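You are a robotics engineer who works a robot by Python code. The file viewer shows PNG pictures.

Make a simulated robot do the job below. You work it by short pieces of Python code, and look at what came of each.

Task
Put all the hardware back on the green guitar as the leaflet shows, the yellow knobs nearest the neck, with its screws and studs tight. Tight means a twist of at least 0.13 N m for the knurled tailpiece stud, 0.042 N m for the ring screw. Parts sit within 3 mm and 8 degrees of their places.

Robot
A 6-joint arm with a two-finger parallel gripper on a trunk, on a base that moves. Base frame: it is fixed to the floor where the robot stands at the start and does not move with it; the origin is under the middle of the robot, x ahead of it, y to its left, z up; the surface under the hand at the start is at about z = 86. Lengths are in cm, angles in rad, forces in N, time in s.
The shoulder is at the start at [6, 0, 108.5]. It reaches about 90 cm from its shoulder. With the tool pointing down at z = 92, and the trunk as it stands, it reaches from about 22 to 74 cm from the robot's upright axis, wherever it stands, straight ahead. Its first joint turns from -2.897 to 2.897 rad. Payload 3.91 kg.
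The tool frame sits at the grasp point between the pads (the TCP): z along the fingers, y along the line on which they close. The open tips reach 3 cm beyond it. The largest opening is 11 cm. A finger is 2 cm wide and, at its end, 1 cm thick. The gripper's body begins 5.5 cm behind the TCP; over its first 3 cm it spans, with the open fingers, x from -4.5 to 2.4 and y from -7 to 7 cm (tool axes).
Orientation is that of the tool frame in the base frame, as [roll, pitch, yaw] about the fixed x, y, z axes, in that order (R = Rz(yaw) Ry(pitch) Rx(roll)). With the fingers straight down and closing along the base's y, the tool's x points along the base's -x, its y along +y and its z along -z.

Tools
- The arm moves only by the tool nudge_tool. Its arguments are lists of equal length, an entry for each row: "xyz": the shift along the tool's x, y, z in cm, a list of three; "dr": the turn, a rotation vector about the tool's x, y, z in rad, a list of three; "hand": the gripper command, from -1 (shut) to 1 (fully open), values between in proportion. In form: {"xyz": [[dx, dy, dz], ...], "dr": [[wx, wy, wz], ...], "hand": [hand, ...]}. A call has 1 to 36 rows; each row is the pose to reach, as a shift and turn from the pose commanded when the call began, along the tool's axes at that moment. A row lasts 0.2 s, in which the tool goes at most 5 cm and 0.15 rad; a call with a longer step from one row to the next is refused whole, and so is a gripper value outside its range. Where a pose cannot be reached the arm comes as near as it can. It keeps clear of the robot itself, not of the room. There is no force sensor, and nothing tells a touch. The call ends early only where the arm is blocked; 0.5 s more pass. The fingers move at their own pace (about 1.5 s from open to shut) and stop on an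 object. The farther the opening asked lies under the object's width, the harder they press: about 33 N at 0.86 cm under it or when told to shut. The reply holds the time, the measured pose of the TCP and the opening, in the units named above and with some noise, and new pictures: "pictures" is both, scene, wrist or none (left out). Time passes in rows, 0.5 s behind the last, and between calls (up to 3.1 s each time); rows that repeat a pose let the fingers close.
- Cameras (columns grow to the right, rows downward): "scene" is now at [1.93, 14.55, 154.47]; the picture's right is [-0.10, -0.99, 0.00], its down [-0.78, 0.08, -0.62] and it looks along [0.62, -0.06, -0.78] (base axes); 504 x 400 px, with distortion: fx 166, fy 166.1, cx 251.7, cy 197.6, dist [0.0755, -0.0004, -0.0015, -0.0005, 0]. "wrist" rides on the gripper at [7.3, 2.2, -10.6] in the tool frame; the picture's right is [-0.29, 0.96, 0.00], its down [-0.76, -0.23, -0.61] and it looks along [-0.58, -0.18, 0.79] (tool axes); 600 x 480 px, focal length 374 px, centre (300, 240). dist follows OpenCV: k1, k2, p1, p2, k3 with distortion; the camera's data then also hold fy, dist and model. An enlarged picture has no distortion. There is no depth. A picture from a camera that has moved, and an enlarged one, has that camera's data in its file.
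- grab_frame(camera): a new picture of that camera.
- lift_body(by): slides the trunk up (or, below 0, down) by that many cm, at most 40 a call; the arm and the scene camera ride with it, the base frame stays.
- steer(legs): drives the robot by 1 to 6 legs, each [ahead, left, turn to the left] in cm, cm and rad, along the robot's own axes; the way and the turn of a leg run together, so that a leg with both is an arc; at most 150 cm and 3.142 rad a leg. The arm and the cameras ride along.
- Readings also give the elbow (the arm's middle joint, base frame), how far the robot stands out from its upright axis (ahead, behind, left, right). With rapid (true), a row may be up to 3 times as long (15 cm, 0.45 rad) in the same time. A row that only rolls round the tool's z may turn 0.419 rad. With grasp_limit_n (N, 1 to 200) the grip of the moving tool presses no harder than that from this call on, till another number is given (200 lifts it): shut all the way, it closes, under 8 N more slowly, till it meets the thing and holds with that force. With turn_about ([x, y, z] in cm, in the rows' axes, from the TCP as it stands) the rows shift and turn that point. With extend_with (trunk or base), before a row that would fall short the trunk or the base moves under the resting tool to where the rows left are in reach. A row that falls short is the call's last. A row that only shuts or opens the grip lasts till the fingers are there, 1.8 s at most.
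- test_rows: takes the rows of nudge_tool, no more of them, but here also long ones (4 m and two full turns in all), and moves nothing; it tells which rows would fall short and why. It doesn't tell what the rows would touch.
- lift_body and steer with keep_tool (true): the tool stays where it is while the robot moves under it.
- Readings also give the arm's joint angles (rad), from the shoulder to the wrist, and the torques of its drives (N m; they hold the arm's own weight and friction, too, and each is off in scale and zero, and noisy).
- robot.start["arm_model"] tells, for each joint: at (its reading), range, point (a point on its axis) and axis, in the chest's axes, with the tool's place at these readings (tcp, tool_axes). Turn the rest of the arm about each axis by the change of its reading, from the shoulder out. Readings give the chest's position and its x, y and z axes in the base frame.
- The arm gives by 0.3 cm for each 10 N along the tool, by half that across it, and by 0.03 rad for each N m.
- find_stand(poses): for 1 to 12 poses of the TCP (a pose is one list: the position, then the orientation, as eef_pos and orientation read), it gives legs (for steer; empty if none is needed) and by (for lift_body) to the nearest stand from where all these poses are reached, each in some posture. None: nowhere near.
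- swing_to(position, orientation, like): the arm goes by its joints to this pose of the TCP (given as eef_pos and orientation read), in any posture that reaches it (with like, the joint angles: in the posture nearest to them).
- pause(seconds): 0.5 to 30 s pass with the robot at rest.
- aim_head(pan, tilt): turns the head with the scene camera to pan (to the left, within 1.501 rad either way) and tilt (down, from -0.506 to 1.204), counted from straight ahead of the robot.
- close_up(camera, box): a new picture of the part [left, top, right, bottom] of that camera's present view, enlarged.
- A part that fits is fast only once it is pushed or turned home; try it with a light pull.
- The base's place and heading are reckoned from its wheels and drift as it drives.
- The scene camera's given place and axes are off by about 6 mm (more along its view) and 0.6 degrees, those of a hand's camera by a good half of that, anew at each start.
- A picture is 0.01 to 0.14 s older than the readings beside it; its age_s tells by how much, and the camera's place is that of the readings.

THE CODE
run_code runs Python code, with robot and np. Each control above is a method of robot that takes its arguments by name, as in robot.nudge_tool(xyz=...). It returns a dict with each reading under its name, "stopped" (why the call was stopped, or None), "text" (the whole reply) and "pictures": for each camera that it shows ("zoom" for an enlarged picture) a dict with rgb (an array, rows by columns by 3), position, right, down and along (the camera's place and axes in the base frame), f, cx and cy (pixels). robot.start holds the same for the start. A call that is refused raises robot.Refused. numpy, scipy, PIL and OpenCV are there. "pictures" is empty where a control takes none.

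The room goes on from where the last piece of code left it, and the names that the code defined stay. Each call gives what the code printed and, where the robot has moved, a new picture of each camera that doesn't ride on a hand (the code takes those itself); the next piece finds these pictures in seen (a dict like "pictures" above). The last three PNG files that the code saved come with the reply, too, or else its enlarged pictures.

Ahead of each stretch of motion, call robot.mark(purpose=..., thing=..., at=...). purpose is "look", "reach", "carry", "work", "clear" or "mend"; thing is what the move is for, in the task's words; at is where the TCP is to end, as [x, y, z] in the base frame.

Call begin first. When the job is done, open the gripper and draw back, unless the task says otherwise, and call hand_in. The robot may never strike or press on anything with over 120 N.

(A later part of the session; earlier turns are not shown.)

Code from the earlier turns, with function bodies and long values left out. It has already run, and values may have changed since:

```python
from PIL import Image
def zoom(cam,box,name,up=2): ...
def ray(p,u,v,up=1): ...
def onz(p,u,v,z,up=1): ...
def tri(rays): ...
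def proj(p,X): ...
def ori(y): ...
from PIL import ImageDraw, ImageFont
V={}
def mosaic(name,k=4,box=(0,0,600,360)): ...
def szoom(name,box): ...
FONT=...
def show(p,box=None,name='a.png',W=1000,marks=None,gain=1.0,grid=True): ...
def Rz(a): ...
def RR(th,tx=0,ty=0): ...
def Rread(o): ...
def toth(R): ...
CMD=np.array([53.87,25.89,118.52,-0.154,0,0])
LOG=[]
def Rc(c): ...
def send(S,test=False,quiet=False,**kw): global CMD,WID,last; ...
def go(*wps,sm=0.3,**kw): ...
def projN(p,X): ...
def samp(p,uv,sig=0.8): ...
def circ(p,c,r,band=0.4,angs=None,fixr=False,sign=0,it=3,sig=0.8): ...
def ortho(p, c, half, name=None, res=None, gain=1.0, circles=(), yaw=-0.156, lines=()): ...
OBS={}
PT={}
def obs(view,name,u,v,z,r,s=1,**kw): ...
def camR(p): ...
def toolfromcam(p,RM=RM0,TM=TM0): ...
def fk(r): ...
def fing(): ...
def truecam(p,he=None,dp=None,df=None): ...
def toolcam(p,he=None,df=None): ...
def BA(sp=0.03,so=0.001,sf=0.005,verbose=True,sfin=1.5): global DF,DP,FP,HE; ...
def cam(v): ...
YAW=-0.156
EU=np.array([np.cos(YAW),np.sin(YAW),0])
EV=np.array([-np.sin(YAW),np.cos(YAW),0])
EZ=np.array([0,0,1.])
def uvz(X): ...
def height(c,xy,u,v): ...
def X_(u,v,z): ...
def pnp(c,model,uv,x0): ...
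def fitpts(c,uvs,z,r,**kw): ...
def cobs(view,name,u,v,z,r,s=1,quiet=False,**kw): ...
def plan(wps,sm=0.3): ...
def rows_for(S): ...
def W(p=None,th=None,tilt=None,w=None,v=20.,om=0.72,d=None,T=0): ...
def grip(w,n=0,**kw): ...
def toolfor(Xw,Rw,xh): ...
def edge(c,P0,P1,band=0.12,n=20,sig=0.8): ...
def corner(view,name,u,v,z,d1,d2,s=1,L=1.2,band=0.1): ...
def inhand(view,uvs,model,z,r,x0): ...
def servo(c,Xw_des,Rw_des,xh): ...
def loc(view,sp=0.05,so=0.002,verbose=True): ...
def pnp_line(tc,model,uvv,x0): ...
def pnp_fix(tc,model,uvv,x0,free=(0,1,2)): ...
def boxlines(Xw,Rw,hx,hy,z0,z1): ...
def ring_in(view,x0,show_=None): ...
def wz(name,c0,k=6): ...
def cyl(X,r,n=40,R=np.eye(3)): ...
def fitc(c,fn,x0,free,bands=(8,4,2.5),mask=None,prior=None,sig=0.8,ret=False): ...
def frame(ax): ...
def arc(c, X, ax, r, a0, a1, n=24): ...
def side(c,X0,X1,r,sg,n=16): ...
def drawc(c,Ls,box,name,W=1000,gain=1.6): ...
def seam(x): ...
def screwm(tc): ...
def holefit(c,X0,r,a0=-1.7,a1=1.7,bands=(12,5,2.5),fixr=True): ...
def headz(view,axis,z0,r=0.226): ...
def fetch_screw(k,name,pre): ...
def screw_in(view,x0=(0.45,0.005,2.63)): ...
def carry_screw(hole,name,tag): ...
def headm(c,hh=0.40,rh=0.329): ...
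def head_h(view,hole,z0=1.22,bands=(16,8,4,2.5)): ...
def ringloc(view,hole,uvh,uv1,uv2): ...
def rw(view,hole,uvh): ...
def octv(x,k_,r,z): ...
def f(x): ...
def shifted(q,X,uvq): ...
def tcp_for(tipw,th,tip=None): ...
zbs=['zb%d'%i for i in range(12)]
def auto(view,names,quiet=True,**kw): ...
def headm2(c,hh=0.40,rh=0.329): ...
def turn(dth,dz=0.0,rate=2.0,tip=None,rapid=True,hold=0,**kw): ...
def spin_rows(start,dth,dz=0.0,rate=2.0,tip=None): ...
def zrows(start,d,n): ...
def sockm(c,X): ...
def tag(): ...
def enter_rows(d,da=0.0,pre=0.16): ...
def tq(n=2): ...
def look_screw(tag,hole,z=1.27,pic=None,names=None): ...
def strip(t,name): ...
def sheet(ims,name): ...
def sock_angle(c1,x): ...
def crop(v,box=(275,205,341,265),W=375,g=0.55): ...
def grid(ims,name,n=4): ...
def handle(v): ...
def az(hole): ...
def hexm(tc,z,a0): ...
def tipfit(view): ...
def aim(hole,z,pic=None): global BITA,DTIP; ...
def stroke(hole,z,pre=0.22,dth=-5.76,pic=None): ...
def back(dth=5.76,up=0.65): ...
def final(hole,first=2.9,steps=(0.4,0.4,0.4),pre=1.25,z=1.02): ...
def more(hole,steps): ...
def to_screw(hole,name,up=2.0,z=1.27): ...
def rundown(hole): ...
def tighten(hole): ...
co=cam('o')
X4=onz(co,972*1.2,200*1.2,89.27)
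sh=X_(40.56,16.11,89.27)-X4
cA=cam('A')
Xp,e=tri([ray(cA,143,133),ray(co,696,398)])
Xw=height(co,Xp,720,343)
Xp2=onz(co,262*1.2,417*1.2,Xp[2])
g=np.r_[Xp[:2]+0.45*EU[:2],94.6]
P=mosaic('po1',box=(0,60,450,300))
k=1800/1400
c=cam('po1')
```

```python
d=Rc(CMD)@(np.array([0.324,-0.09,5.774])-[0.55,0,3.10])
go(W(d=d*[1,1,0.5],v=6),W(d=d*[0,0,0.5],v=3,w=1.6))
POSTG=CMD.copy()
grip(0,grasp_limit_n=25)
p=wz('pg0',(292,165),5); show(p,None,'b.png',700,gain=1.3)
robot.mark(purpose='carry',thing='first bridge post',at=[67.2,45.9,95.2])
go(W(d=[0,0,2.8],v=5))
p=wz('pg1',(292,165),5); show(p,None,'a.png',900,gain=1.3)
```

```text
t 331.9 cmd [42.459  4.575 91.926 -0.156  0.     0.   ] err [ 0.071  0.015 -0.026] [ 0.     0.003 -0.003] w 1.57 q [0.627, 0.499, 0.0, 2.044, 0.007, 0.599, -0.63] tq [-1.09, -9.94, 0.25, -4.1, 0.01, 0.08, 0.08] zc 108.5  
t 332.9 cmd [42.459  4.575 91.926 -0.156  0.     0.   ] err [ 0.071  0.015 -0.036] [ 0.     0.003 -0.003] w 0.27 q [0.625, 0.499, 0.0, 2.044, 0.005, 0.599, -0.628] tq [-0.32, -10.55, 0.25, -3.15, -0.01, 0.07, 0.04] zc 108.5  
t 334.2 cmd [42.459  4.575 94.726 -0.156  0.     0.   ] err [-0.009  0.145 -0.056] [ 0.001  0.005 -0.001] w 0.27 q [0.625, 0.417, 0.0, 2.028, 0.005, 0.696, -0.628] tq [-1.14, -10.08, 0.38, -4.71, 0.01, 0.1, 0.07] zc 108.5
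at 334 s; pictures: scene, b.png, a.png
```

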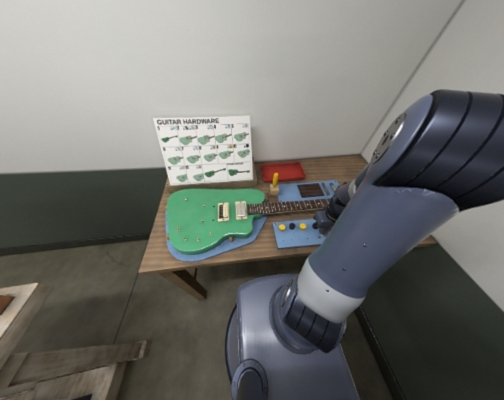

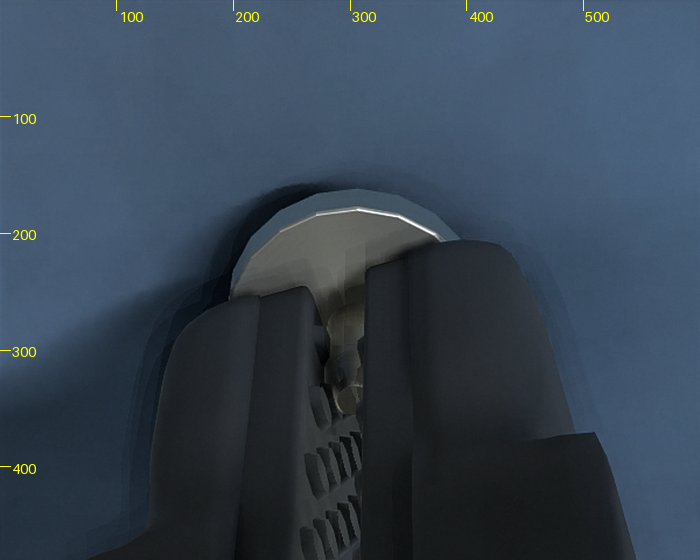

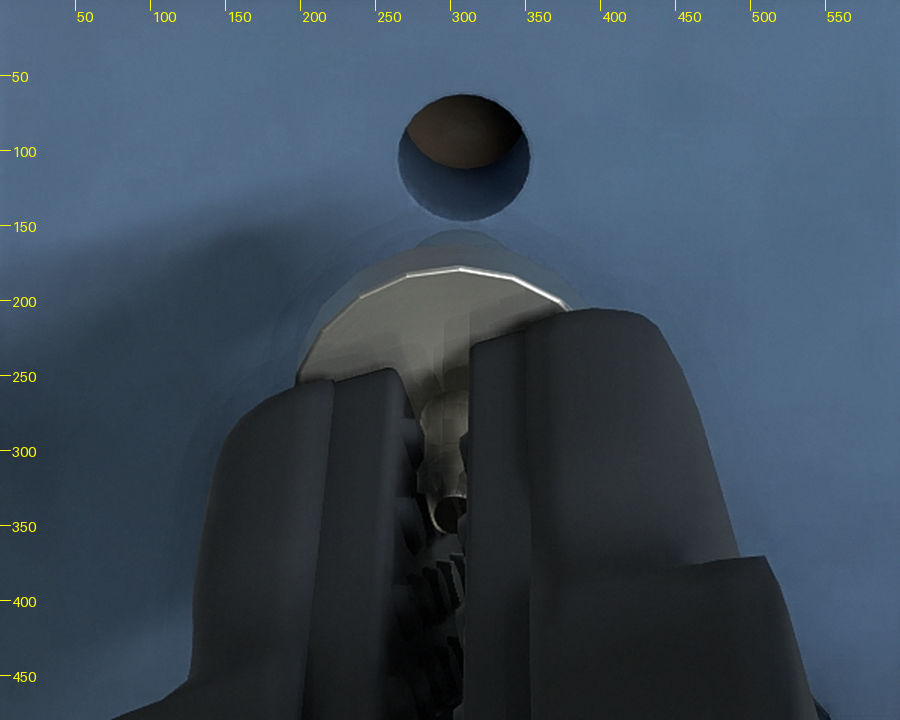

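```python
def postm(tc):
    def fn(x):
        X=np.array(x[:3]); ax=np.array([x[3],x[4],1.]); ax/=np.linalg.norm(ax)
        return [arc(tc,X+0.01*ax,ax,0.885,-1.3,0.85,30),arc(tc,X-1.03*ax,ax,0.11,-2.5,0.5,12)]
    return fn
def post_in(view):
    tc=toolcam(V[view]); out=[]
    x,e=fitc(tc,postm(tc),[0.55,0.0,3.1,0,0],[0,1,3],bands=(8,4,2.5),prior=lambda y:[y[3]/0.02]); print('z fixed',x,e)
    x2,e=fitc(tc,postm(tc),[x[0],0.003,3.1,x[3],0],[0,2,3],bands=(4,2.5),prior=lambda y:[y[3]/0.02]); print('y fixed',x2,e); return x,x2
xa,xb=post_in('pg1'); tc=toolcam(V['pg1'])
o,d=ray(tc,306,153); xe=(xa[0]+0.39*0.96); print('stem end z',(o+d*(xe-o[0])/d[0]))
PTIP=np.array([(xa[0]+xb[0])/2,0.003,4.75])
tg=PT['h1']+0.7*EZ-RR(YAW)@PTIP+np.array([0.04,0.09,0.03])
go(W(d=[1,1,4.5],v=14),W(tg+[0,0,2.8],v=22),W(tg,v=6))
P=mosaic('ph1',box=(150,0,450,360)); show(P,None,'a.png',800,gain=1.2)
```

```text
z fixed [ 0.491 -0.019  3.1   -0.03   0.   ] 0.41473684904094715
y fixed [ 0.537  0.003  2.971 -0.05   0.   ] 0.42854838086533137
stem end z [0.866 0.093 4.828]
t 338.5 cmd [67.425 45.965 96.997 -0.156  0.     0.   ] err [-0.065 -0.115  0.083] [-0.001 -0.001  0.001] w 0.27 q [-0.541, 0.771, 0.0, 1.311, 0.0, 1.059, 0.545] tq [-0.34, -16.87, 0.27, -6.26, 0.12, 0.05, -0.04] zc 108.49
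at 339 s; pictures: scene, a.png
```

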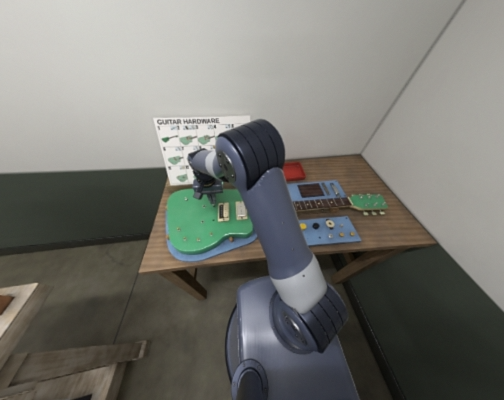

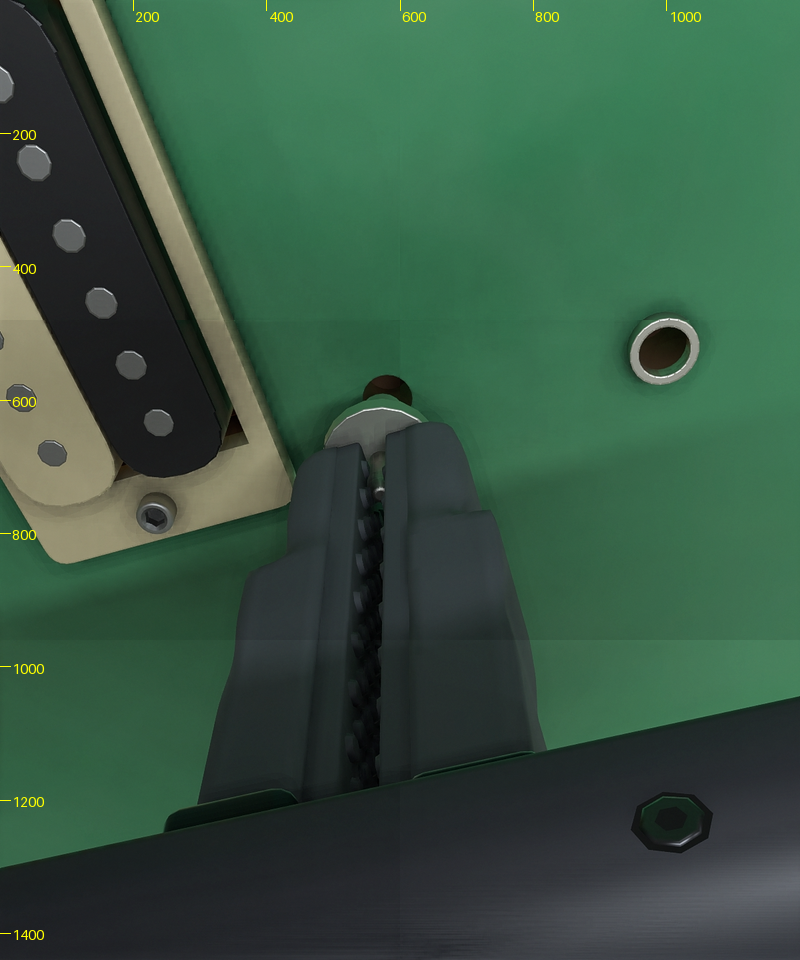

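```python
show(V['ph1'],None,'a.png',1100,gain=1.4)
```

```text
at 339 s; pictures: a.png
```

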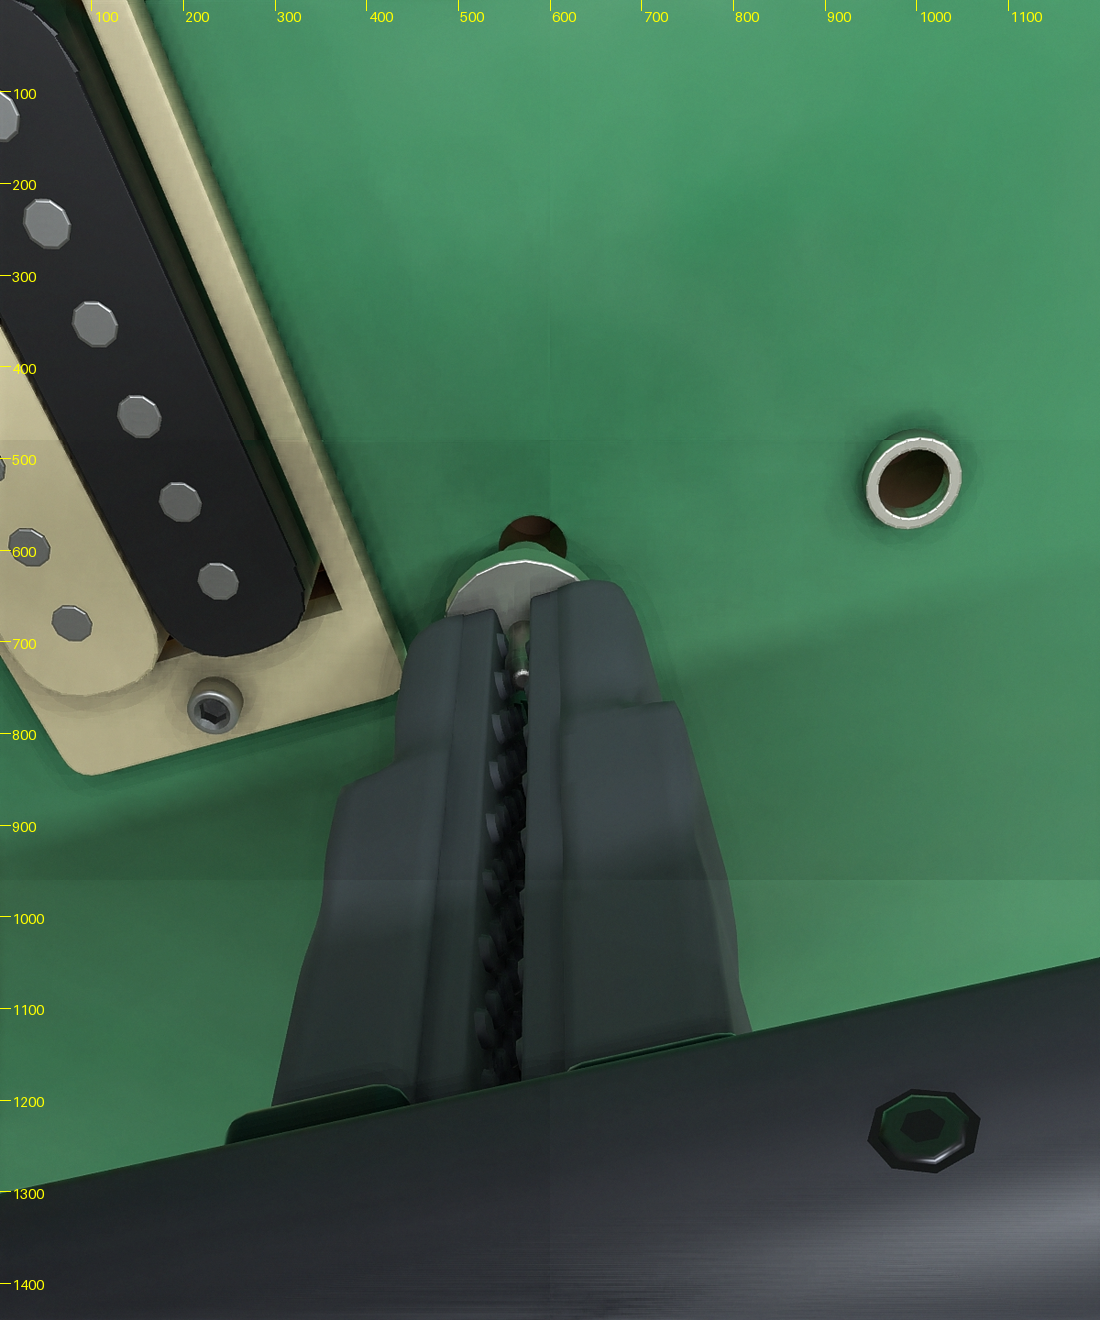

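```python
print(auto('ph1',zbs,quiet=False))
c=loc('ph1')
print('tool',c['tool'],toth(c['toolR']),'cmd',CMD)
H,r,e=holefit(c,PT['h1'],0.423,a0=-1.5,a1=1.5)
print('hole',uvz(H),r,e,uvz(PT['h1']))
x,x2=post_in('ph1')
tc=toolcam(V['ph1'])
for xx in (x,x2):
    ax=np.array([xx[3],xx[4],1]); 
    tip=xx[:3]+ax*1.7
    print('wheel',uvz(c['tool']+c['toolR']@xx[:3]),'tip',uvz(c['tool']+c['toolR']@tip))
ax=np.array([x[3],x[4],1])
Ls=[cyl(H,0.423)]+[c['tool']+L@c['toolR'].T for L in postm(tc)(x)]+[c['tool']+cyl(x[:3]+ax*1.7,0.39)@c['toolR'].T]
drawc(c,Ls,(440,520,720,780),'a.png')
show(c,(440,520,720,780),'b.png',gain=1.6)
```

```text
zb0 [-0.016  0.05 ] 0.238 0.005 
  zb1 [-0.025  0.049] 0.238 0.0038 
  zb6 [-0.014  0.056] 0.234 0.0025 
  zb7 [-0.015  0.046] 0.234 0.0028 
  zb8 [-0.02   0.048] 0.234 0.0024 
  zb9 [-0.026  0.046] 0.233 0.0031 
  zb10 [-0.037  0.061] 0.218 0.0037 
7
loc ph1 7 dp [ 0.021 -0.071 -0.047] [-0.485 -0.09   0.353] res [-0.4 -0.1  0.   0.4 -0.5 -0.1  0.3 -0.6  0.2 -0.4  0.6 -0.2 -0.4  1.2]
tool [67.332 45.857 97.041] [-0.157 -0.002 -0.001] cmd [67.425 45.965 96.997 -0.156  0.     0.   ]
hole [58.93  55.81  91.517] 0.423 0.13307030324319907 [58.925 55.79  91.517]
z fixed [ 0.505 -0.024  3.1    0.011  0.   ] 0.47311949022469735
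y fixed [ 0.567  0.003  2.942 -0.006  0.   ] 0.5528767393700429
wheel [58.887 55.732 93.941] tip [58.871 55.729 92.241]
wheel [58.825 55.759 94.099] tip [58.837 55.756 92.399]
at 339 s; pictures: a.png, b.png
```

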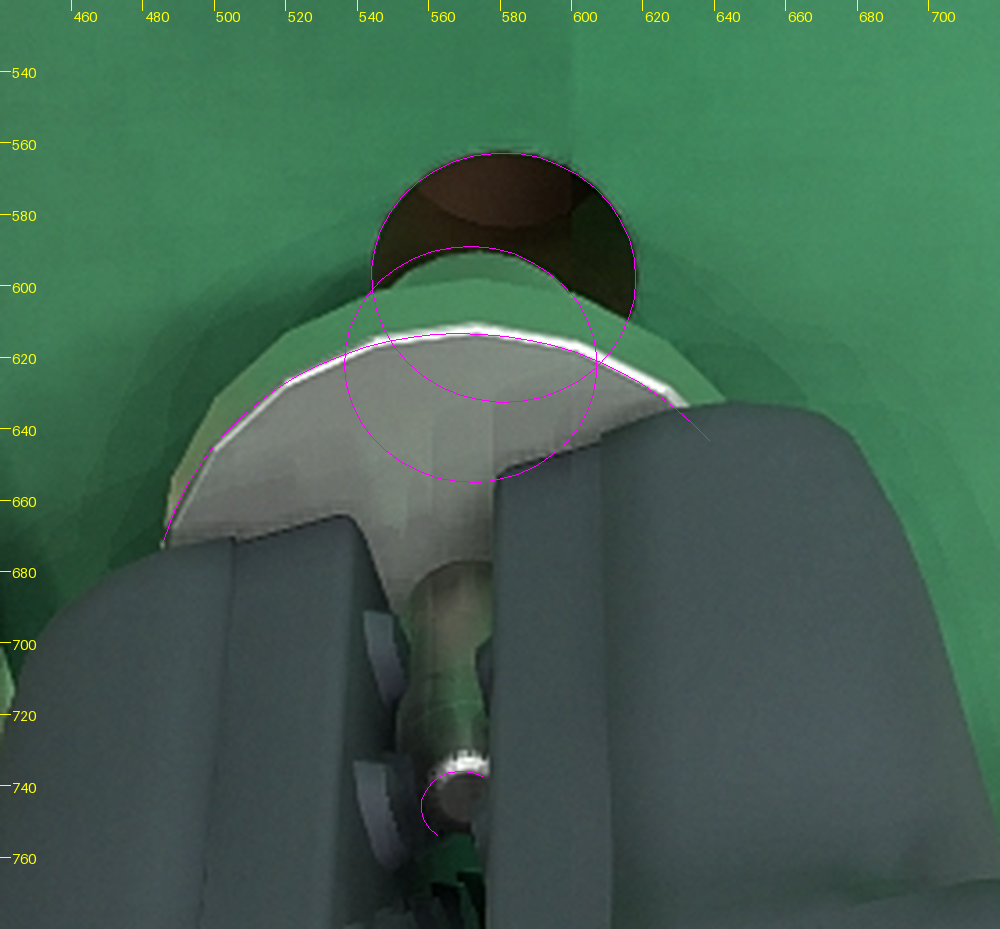

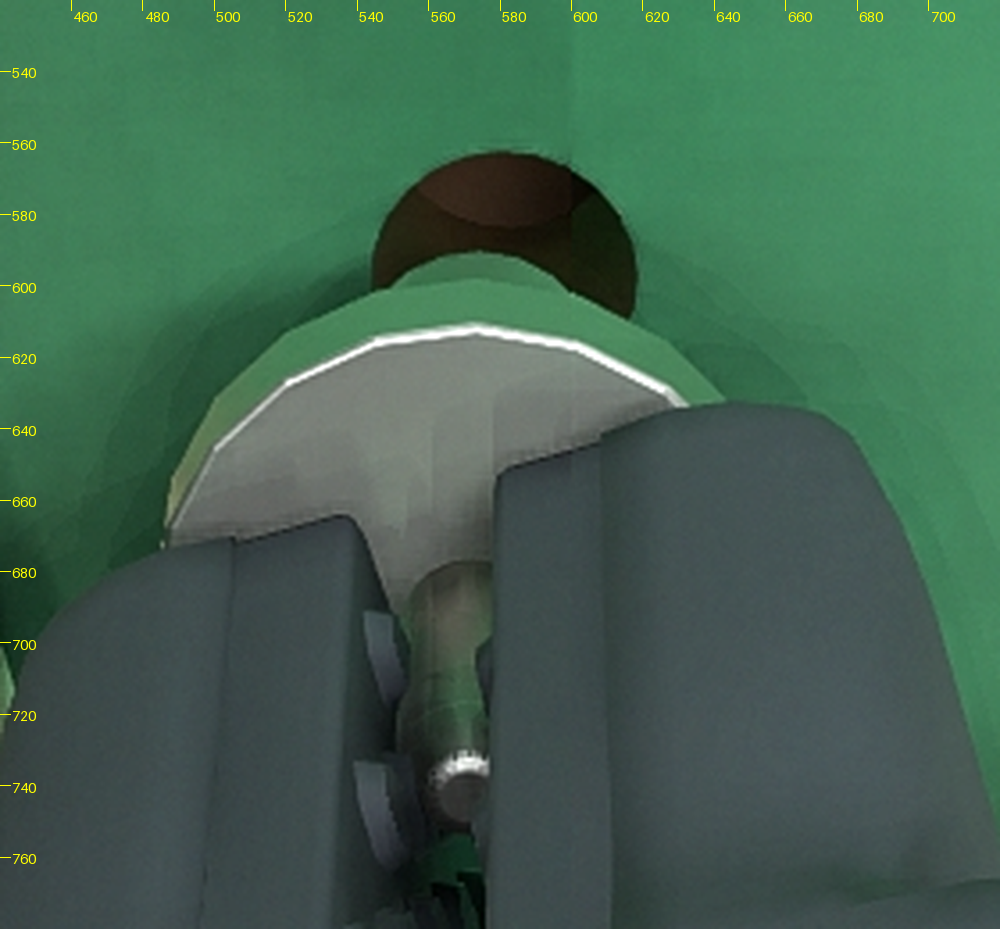

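```python
d=0.055*EU+0.06*EV
P0=CMD[:3]+d
robot.mark(purpose='carry',thing='first bridge post',at=list(P0-2.2*EZ))
go(W(p=P0-0.4*EZ,v=3),W(p=P0-1.15*EZ,v=2))
p=wz('tmp',(293,165),k=5); show(p,None,'a.png',900,gain=1.5)
```

```text
t 339.8 cmd [67.488 46.016 95.847 -0.156  0.     0.   ] err [-0.108 -0.066  0.063] [-0.001 -0.004  0.001] w 0.27 q [-0.543, 0.792, 0.0, 1.318, -0.002, 1.033, 0.546] tq [-1.27, -16.61, 0.24, -6.0, 0.22, 0.02, 0.03] zc 108.49
at 340 s; pictures: scene, a.png
```

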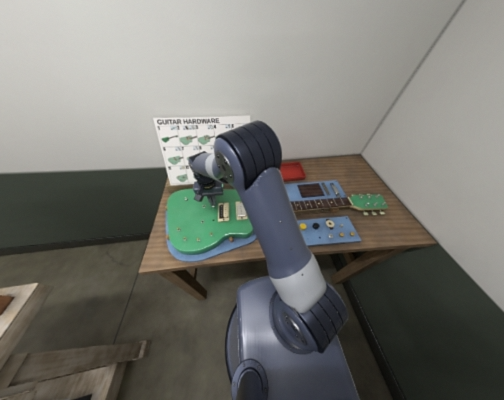

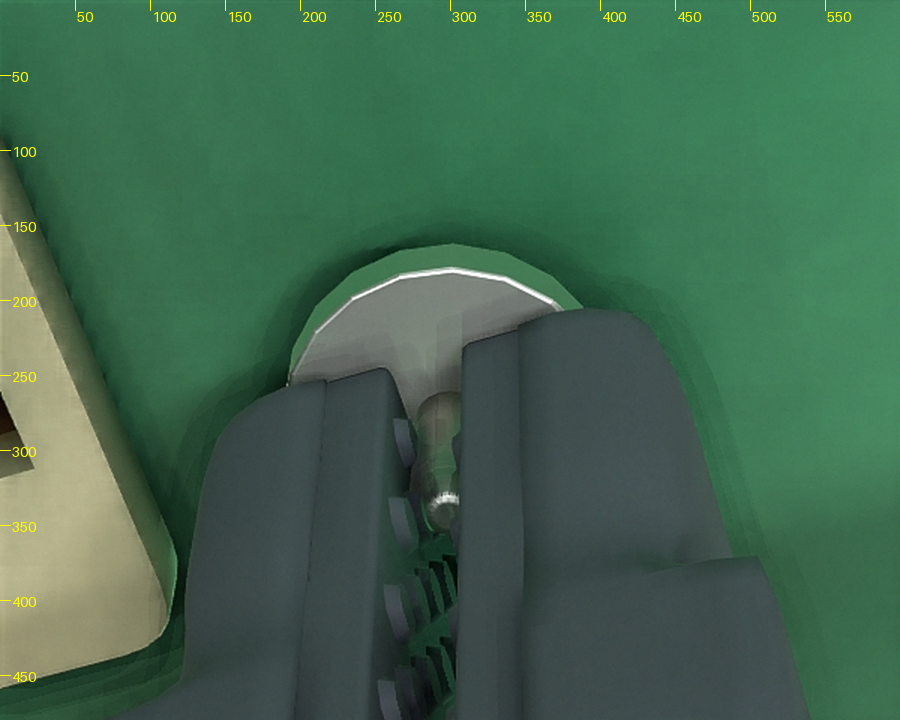

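```python
for c_,w_,r_ in LOG[-3:]: print(c_,np.array(r_['eef_pos'])-c_[:3],r_['joint torques'])
x,x2=post_in('tmp')
go(W(p=P0-2.15*EZ,v=2))
mosaic('ph1b',4,(150,0,450,240)); print(auto('ph1b',zbs)); c=loc('ph1b'); x,x2=post_in('ph1b'); print(uvz(c['tool']+c['toolR']@x[:3]))
show(V['ph1b'],None,'a.png',1100,gain=1.4)
```

```text
[42.459  4.575 94.726 -0.156  0.     0.   ] [-0.009  0.145 -0.056] [-1.14, -10.08, 0.38, -4.71, 0.01, 0.1, 0.07]
[67.425 45.965 96.997 -0.156  0.     0.   ] [-0.065 -0.115  0.083] [-0.34, -16.87, 0.27, -6.26, 0.12, 0.05, -0.04]
[67.488 46.016 95.847 -0.156  0.     0.   ] [-0.108 -0.066  0.063] [-1.27, -16.61, 0.24, -6.0, 0.22, 0.02, 0.03]
z fixed [ 0.499 -0.019  3.1    0.008  0.   ] 0.5377817281661339
y fixed [ 0.554  0.003  2.951 -0.013  0.   ] 0.5537848718716395
t 340.7 cmd [67.488 46.016 94.847 -0.156  0.     0.   ] err [ 0.032 -0.036  0.333] [-0.001 -0.002  0.   ] w 0.27 q [-0.543, 0.803, 0.0, 1.321, -0.002, 1.018, 0.546] tq [-0.94, -13.18, 0.31, -4.15, 0.38, -0.06, -0.02] zc 108.51  
4
loc ph1b 4 dp [ 0.024 -0.044  0.   ] [-0.21  -0.481 -0.824] res [-0.8  0.4  0.3 -0.4  0.  -0.   0.3  0.1]
z fixed [ 0.505 -0.023  3.1    0.009  0.   ] 0.6345713376875031
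y fixed [0.538 0.003 3.059 0.024 0.   ] 0.595636773768895
[58.91  55.806 92.06 ]
at 341 s; pictures: scene, a.png
```

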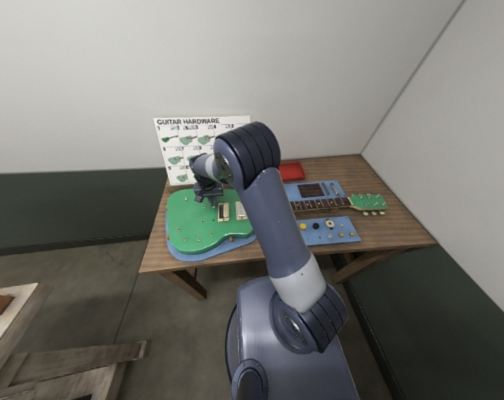

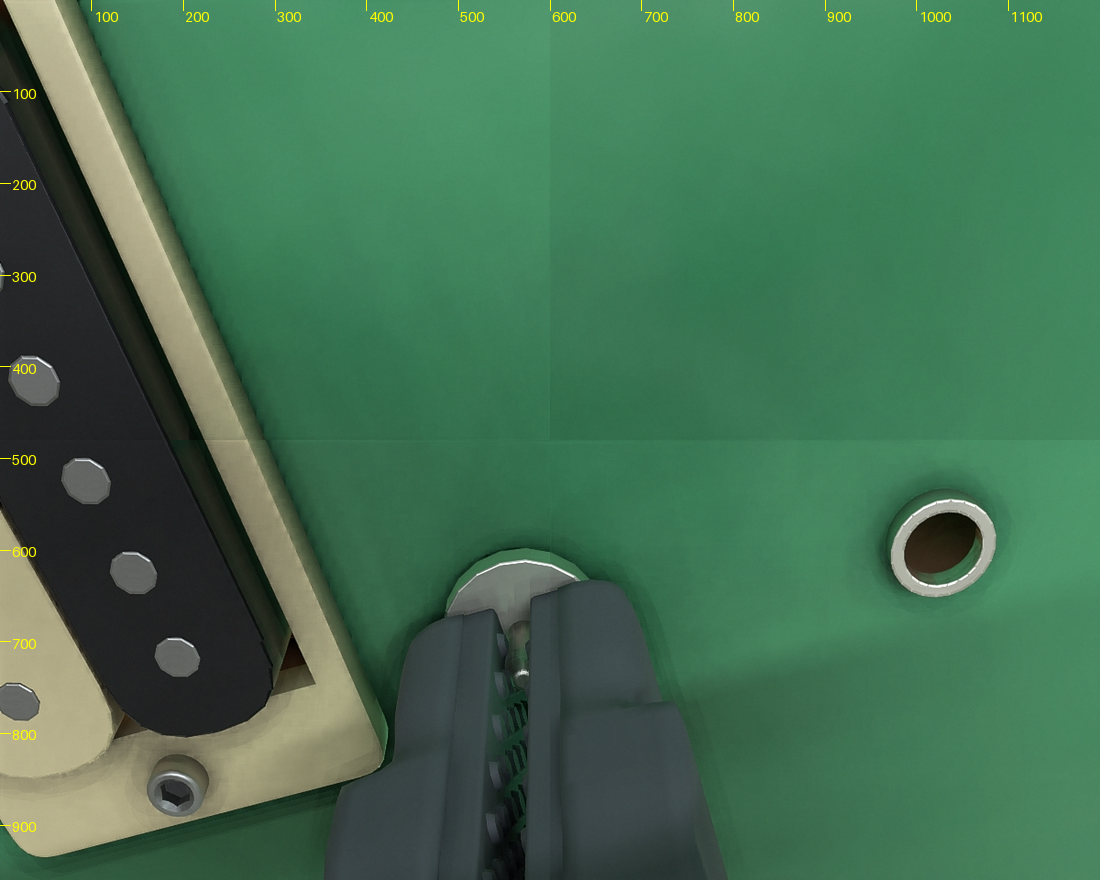

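```python
c=cam('ph1')
for dep in (0.9,1.0,1.1,1.2,1.3,1.4,1.5):
    L=projN(c,cyl(H-dep*EZ,0.423,200)); print(dep,L[L[:,1].argmax()])
# stem end
c1=cam('ph1'); tc=toolcam(V['ph1'])
for L_ in (1.6,1.7,1.8,1.9):
  for r_ in (0.33,0.39):
    L=projN(tc,cyl(np.array([0.505,-0.02,3.1+L_]),r_,200)); print(L_,r_,L[L[:,1].argmin()])
show(V['po1'],None,'a.png',1100,gain=1.3)
show(V['ph1b'],(440,520,720,780),'b.png',gain=1.6)
```

```text
0.9 [582.051 600.535]
1.0 [582.115 597.124]
1.1 [582.178 593.743]
1.2 [582.241 590.392]
1.3 [582.303 587.069]
1.4 [582.364 583.775]
1.5 [582.425 580.51 ]
1.6 0.33 [572.093 599.371]
1.6 0.39 [572.003 594.145]
1.7 0.33 [572.199 595.593]
1.7 0.39 [572.109 590.384]
1.8 0.33 [572.304 591.852]
1.8 0.39 [572.215 586.66 ]
1.9 0.33 [572.407 588.147]
1.9 0.39 [572.319 582.972]
at 341 s; pictures: a.png, b.png
```

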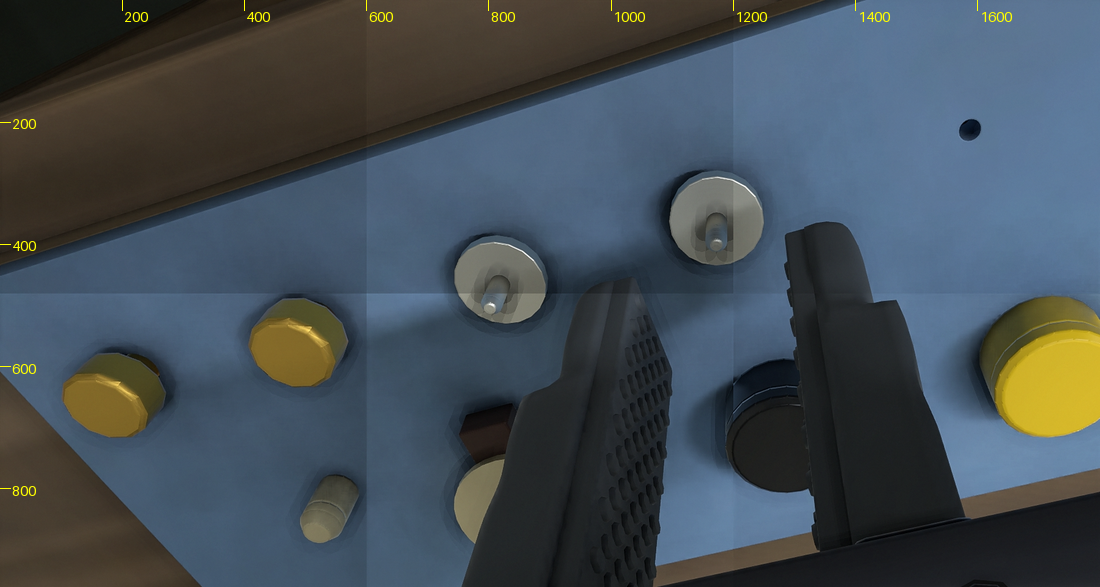

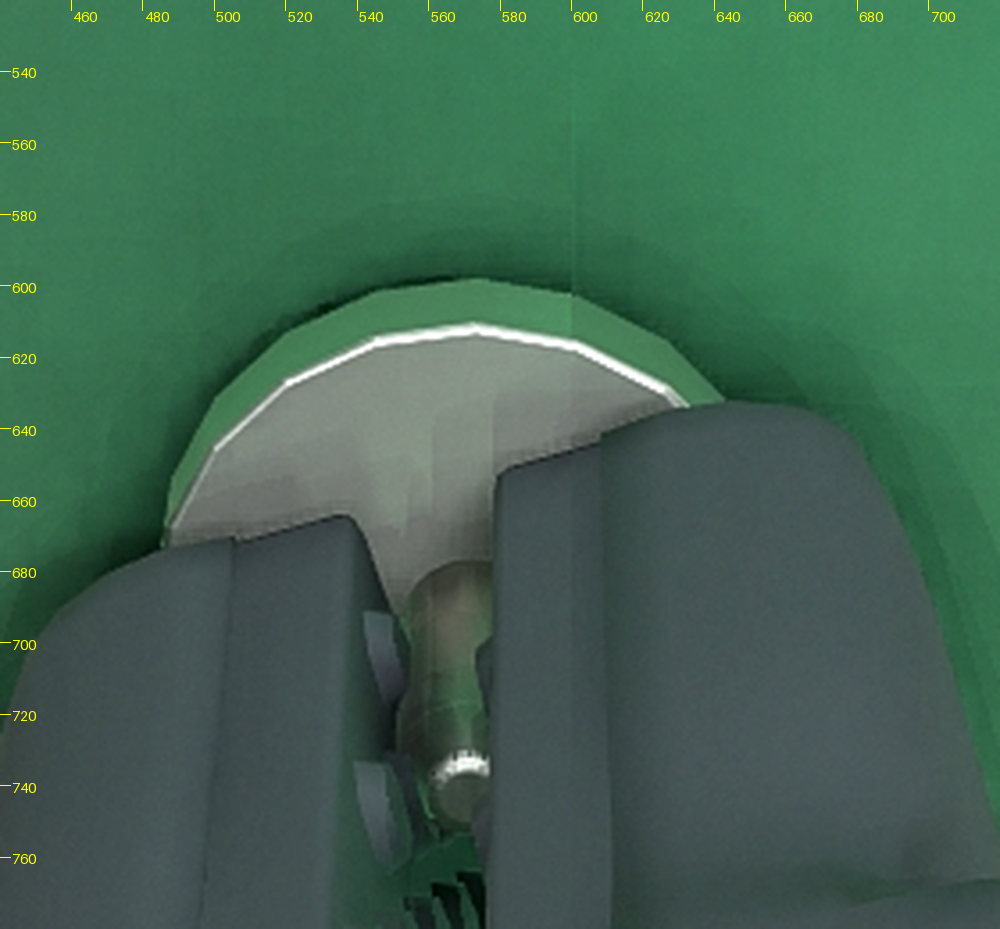

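```python
robot.mark(purpose='work',thing='first bridge post',at=list(P0-2.55*EZ))
go(W(p=P0-2.55*EZ,v=1.5))
mosaic('ph1c',4,(150,0,450,240)); print(auto('ph1c',zbs)); c=loc('ph1c'); x,x2=post_in('ph1c'); print(uvz(c['tool']+c['toolR']@x[:3]))
show(V['ph1c'],(440,520,720,780),'b.png',gain=1.6)
```

```text
t 341.4 cmd [67.488 46.016 94.447 -0.156  0.     0.   ] err [ 0.022 -0.036  0.733] [-0.001  0.001 -0.   ] w 0.27 q [-0.543, 0.805, 0.0, 1.319, 0.0, 1.018, 0.545] tq [-1.19, -9.21, 0.24, -2.24, 0.31, -0.24, 0.0] zc 108.52  
4
loc ph1c 4 dp [ 0.014 -0.037 -0.002] [-0.18  -0.482 -0.942] res [-0.8  0.4  0.2 -0.4  0.   0.   0.4  0.1]
z fixed [ 0.503 -0.025  3.1    0.007  0.   ] 0.6062279070824445
y fixed [ 0.525  0.003  3.046 -0.033  0.   ] 0.38089114110470773
[58.911 55.804 92.059]
at 341 s; pictures: scene, b.png
```

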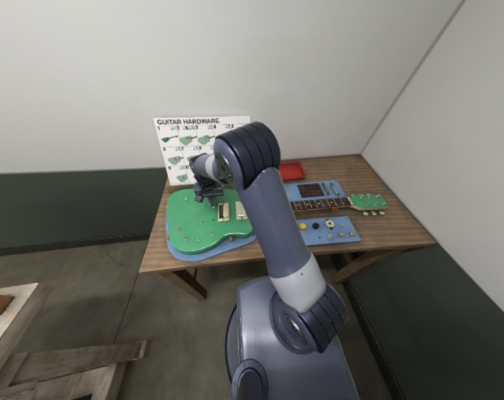

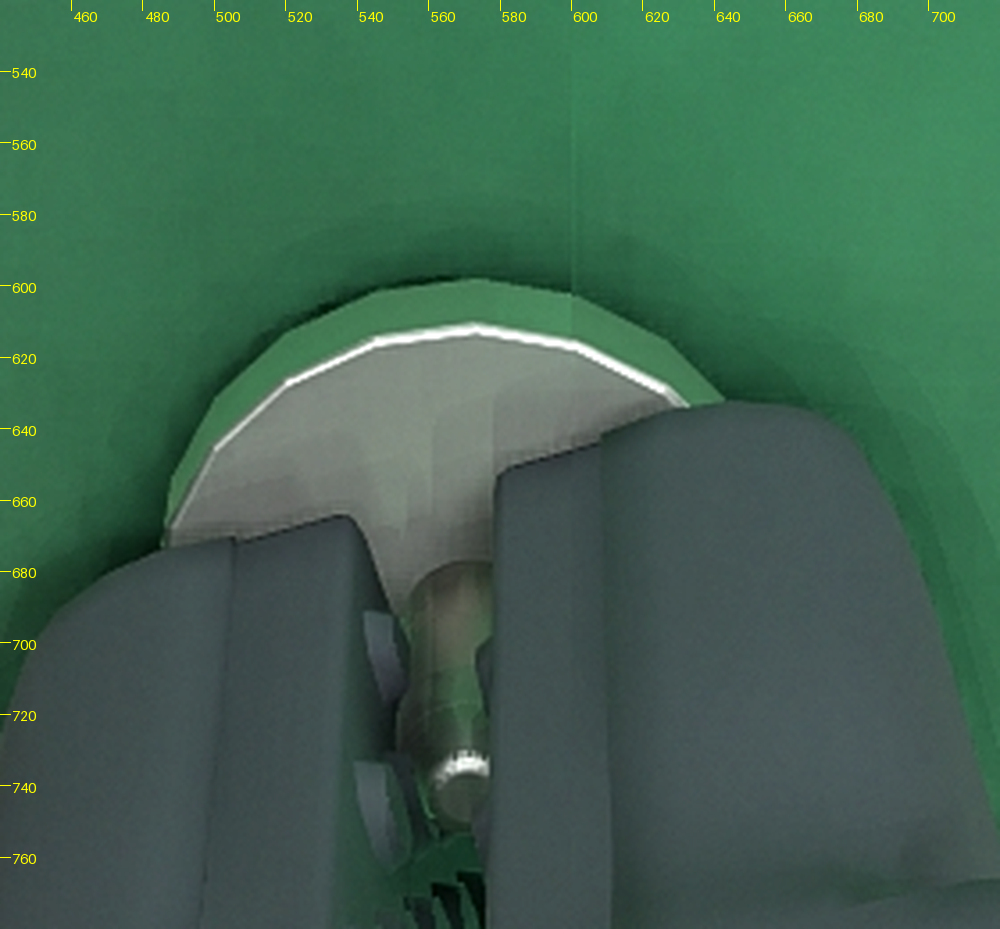

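```python
ims=[]
for k in ['A','sA','B','C','sC','D','E','sE','sE2','sE3','F','sF','G','H','I','J']:
    im=Image.fromarray(np.asarray(V[k]['rgb']).astype(np.uint8)); im.thumbnail((400,320)); d=ImageDraw.Draw(im); d.text((5,5),k,fill=(255,0,0),font=FONT); ims.append(im)
S=Image.new('RGB',(1600,1280))
for i,im in enumerate(ims): S.paste(im,((i%4)*400,(i//4)*320))
S.save('a.png')
import os; print([f for f in os.listdir('.') if f.endswith('.png')])
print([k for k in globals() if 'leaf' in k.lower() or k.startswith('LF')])
```

```text
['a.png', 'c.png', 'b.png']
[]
at 341 s; pictures: a.png
```

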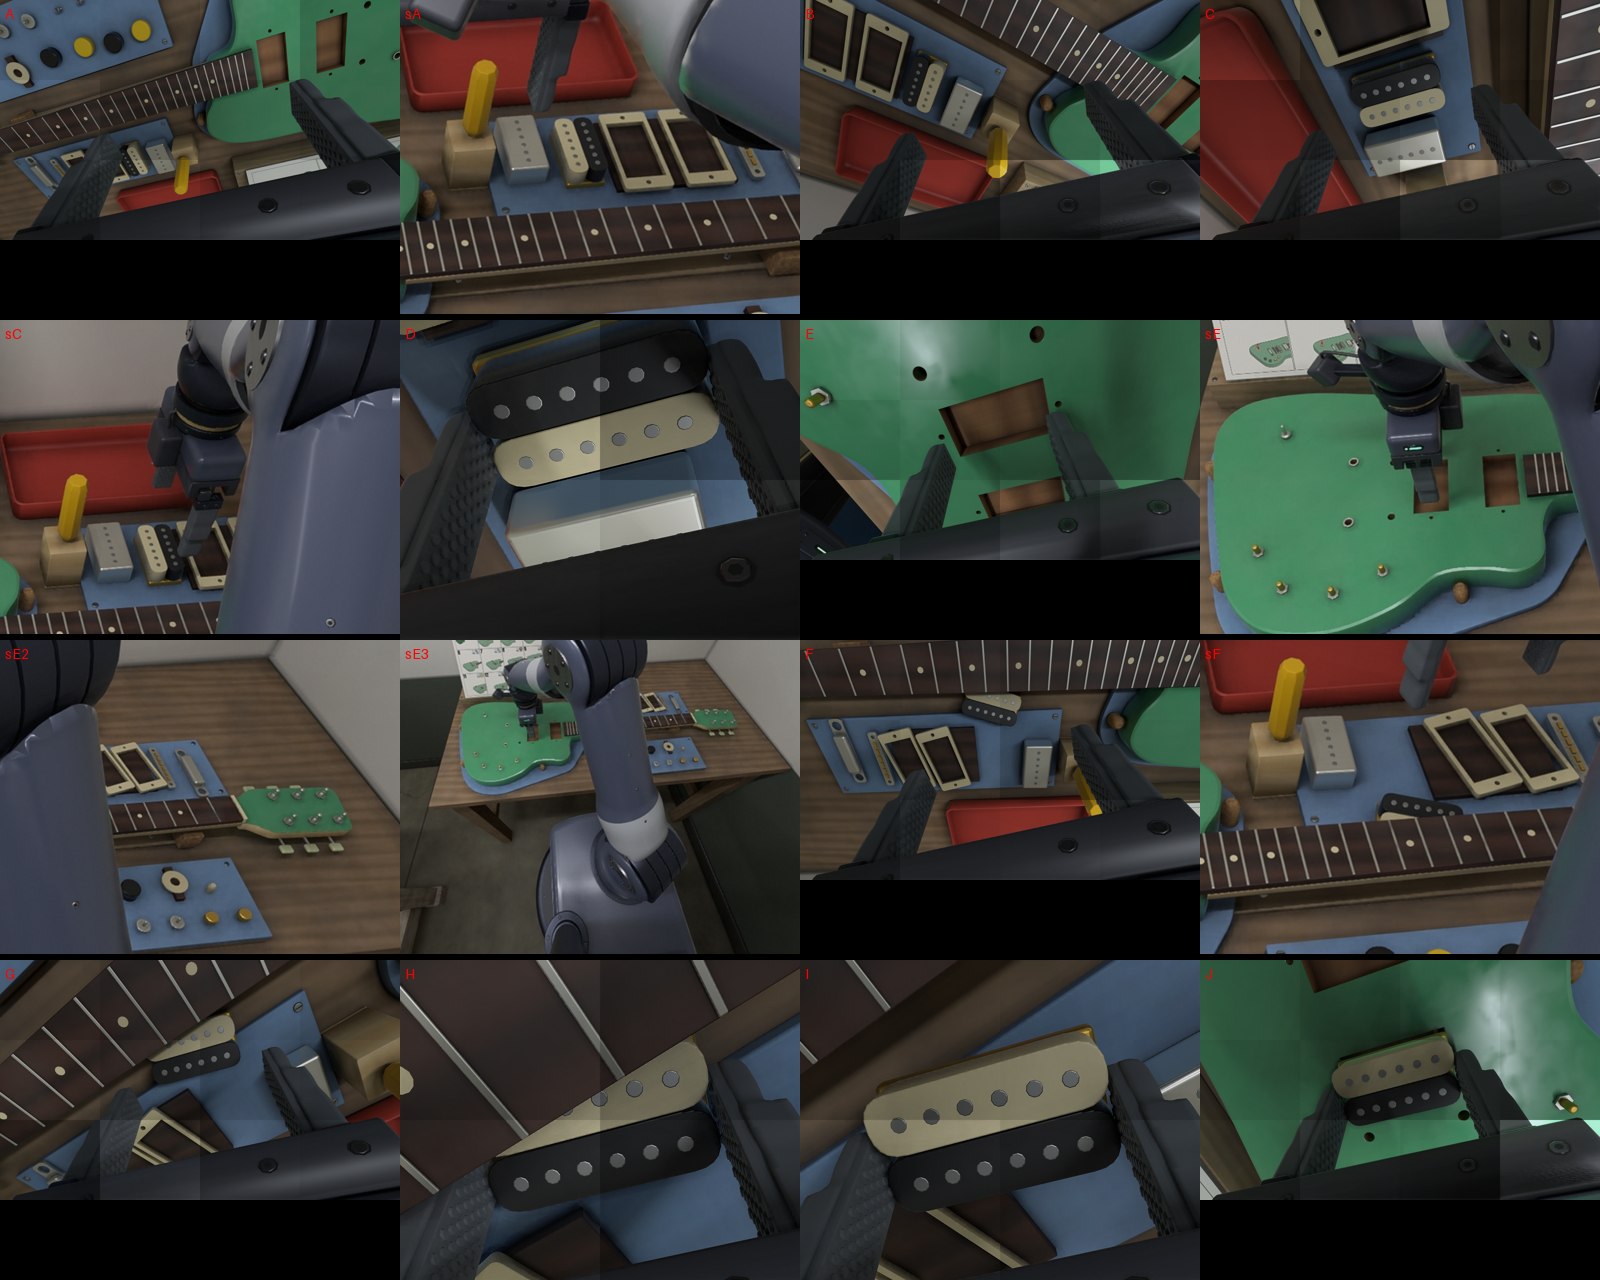

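```python
go(W(p=np.r_[P0[:2],95.27],v=2))
mosaic('ph1d',4,(150,0,450,240)); print(auto('ph1d',zbs)); c=loc('ph1d'); x,x2=post_in('ph1d'); print(uvz(c['tool']+c['toolR']@x[:3]))
for k in ('ph1b','ph1c','ph1d'):
    c=cam(k); print(k,uvz(c['tool']),[OBS.get((k,n)) for n in ('zb6','zb8')])
```

```text
t 342.6 cmd [67.488 46.016 95.27  -0.156  0.     0.   ] err [ 0.032 -0.166  0.03 ] [-0.001 -0.004  0.001] w 0.27 q [-0.543, 0.799, 0.0, 1.321, -0.002, 1.021, 0.546] tq [-1.31, -17.35, 0.28, -6.31, 0.25, 0.26, 0.05] zc 108.5  
4
loc ph1d 4 dp [0.019 0.014 0.026] [-0.139 -0.441 -0.762] res [-0.5  0.6  0.4 -0.2 -0.  -0.   0.1 -0.2]
z fixed [ 0.511 -0.022  3.1    0.019  0.   ] 0.6299739871364762
y fixed [ 0.516  0.003  3.072 -0.025  0.   ] 0.38985875593712366
[58.914 55.787 92.117]
ph1b [59.411 55.837 95.16 ] [array([193.509, 717.373]), array([ 93.901, 525.304])]
ph1c [59.409 55.833 95.159] [array([193.538, 717.804]), array([ 93.835, 525.743])]
ph1d [59.422 55.82  95.217] [array([195.872, 713.106]), array([ 96.974, 521.568])]
at 343 s; pictures: scene, 920_zoom.png, 921_zoom.png, 922_zoom.png
```

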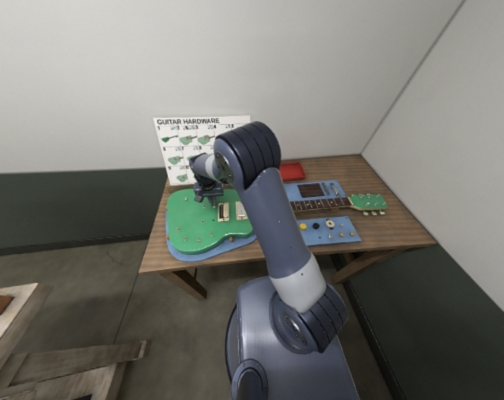

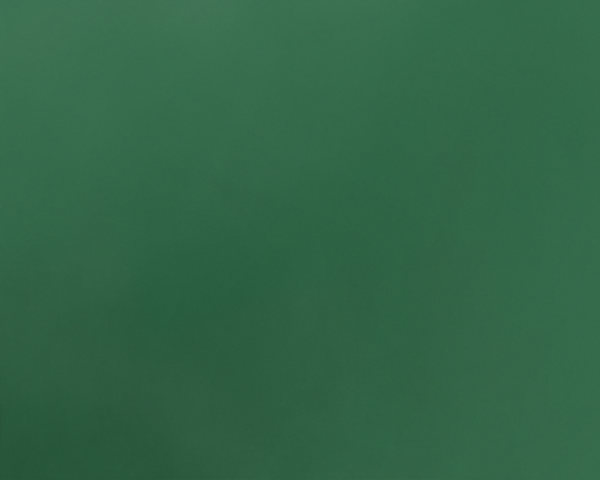

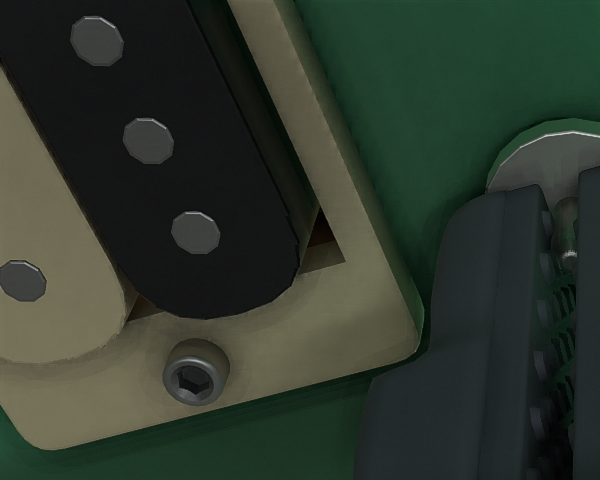

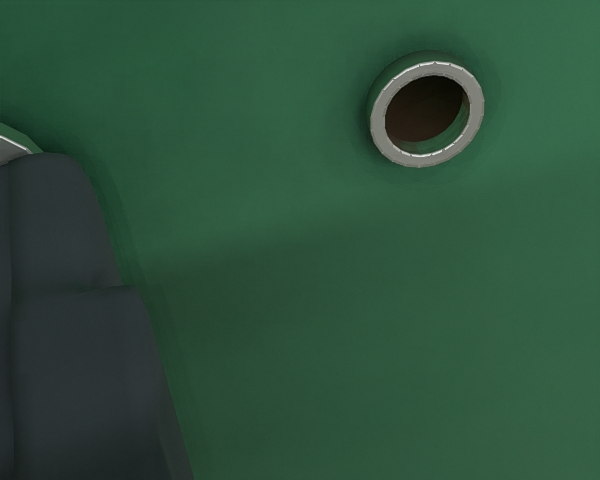

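```python
go(W(p=np.r_[P0[:2],95.10],v=2))
robot.mark(purpose='clear',thing='first bridge post',at=list(np.r_[P0[:2],98.0]))
grip(1.6)
go(W(p=np.r_[P0[:2],98.0],v=10))
mosaic('pc1',4,(0,0,600,360))
show(V['pc1'],None,'a.png',1400,gain=1.4)
```

```text
t 343.4 cmd [67.488 46.016 95.1   -0.156  0.     0.   ] err [-0.168 -0.006  0.06 ] [-0.001 -0.002  0.   ] w 0.27 q [-0.543, 0.801, 0.0, 1.321, -0.002, 1.018, 0.546] tq [-1.1, -15.82, 0.43, -5.47, 0.28, 0.1, 0.01] zc 108.51  
t 344.0 cmd [67.488 46.016 95.1   -0.156  0.     0.   ] err [-0.218  0.014  0.06 ] [-0.001 -0.004  0.001] w 1.67 q [-0.545, 0.801, 0.0, 1.323, -0.003, 1.019, 0.546] tq [-0.92, -15.63, 0.08, -6.03, 0.18, 0.08, -0.01] zc 108.51  
t 344.9 cmd [67.488 46.016 98.    -0.156  0.     0.   ] err [ 0.052 -0.056 -0.05 ] [-0.001 -0.004  0.001] w 1.67 q [-0.543, 0.759, 0.0, 1.3, -0.002, 1.084, 0.546] tq [-0.57, -15.99, 0.43, -6.74, 0.06, 0.05, 0.02] zc 108.5
at 345 s; pictures: scene, a.png
```

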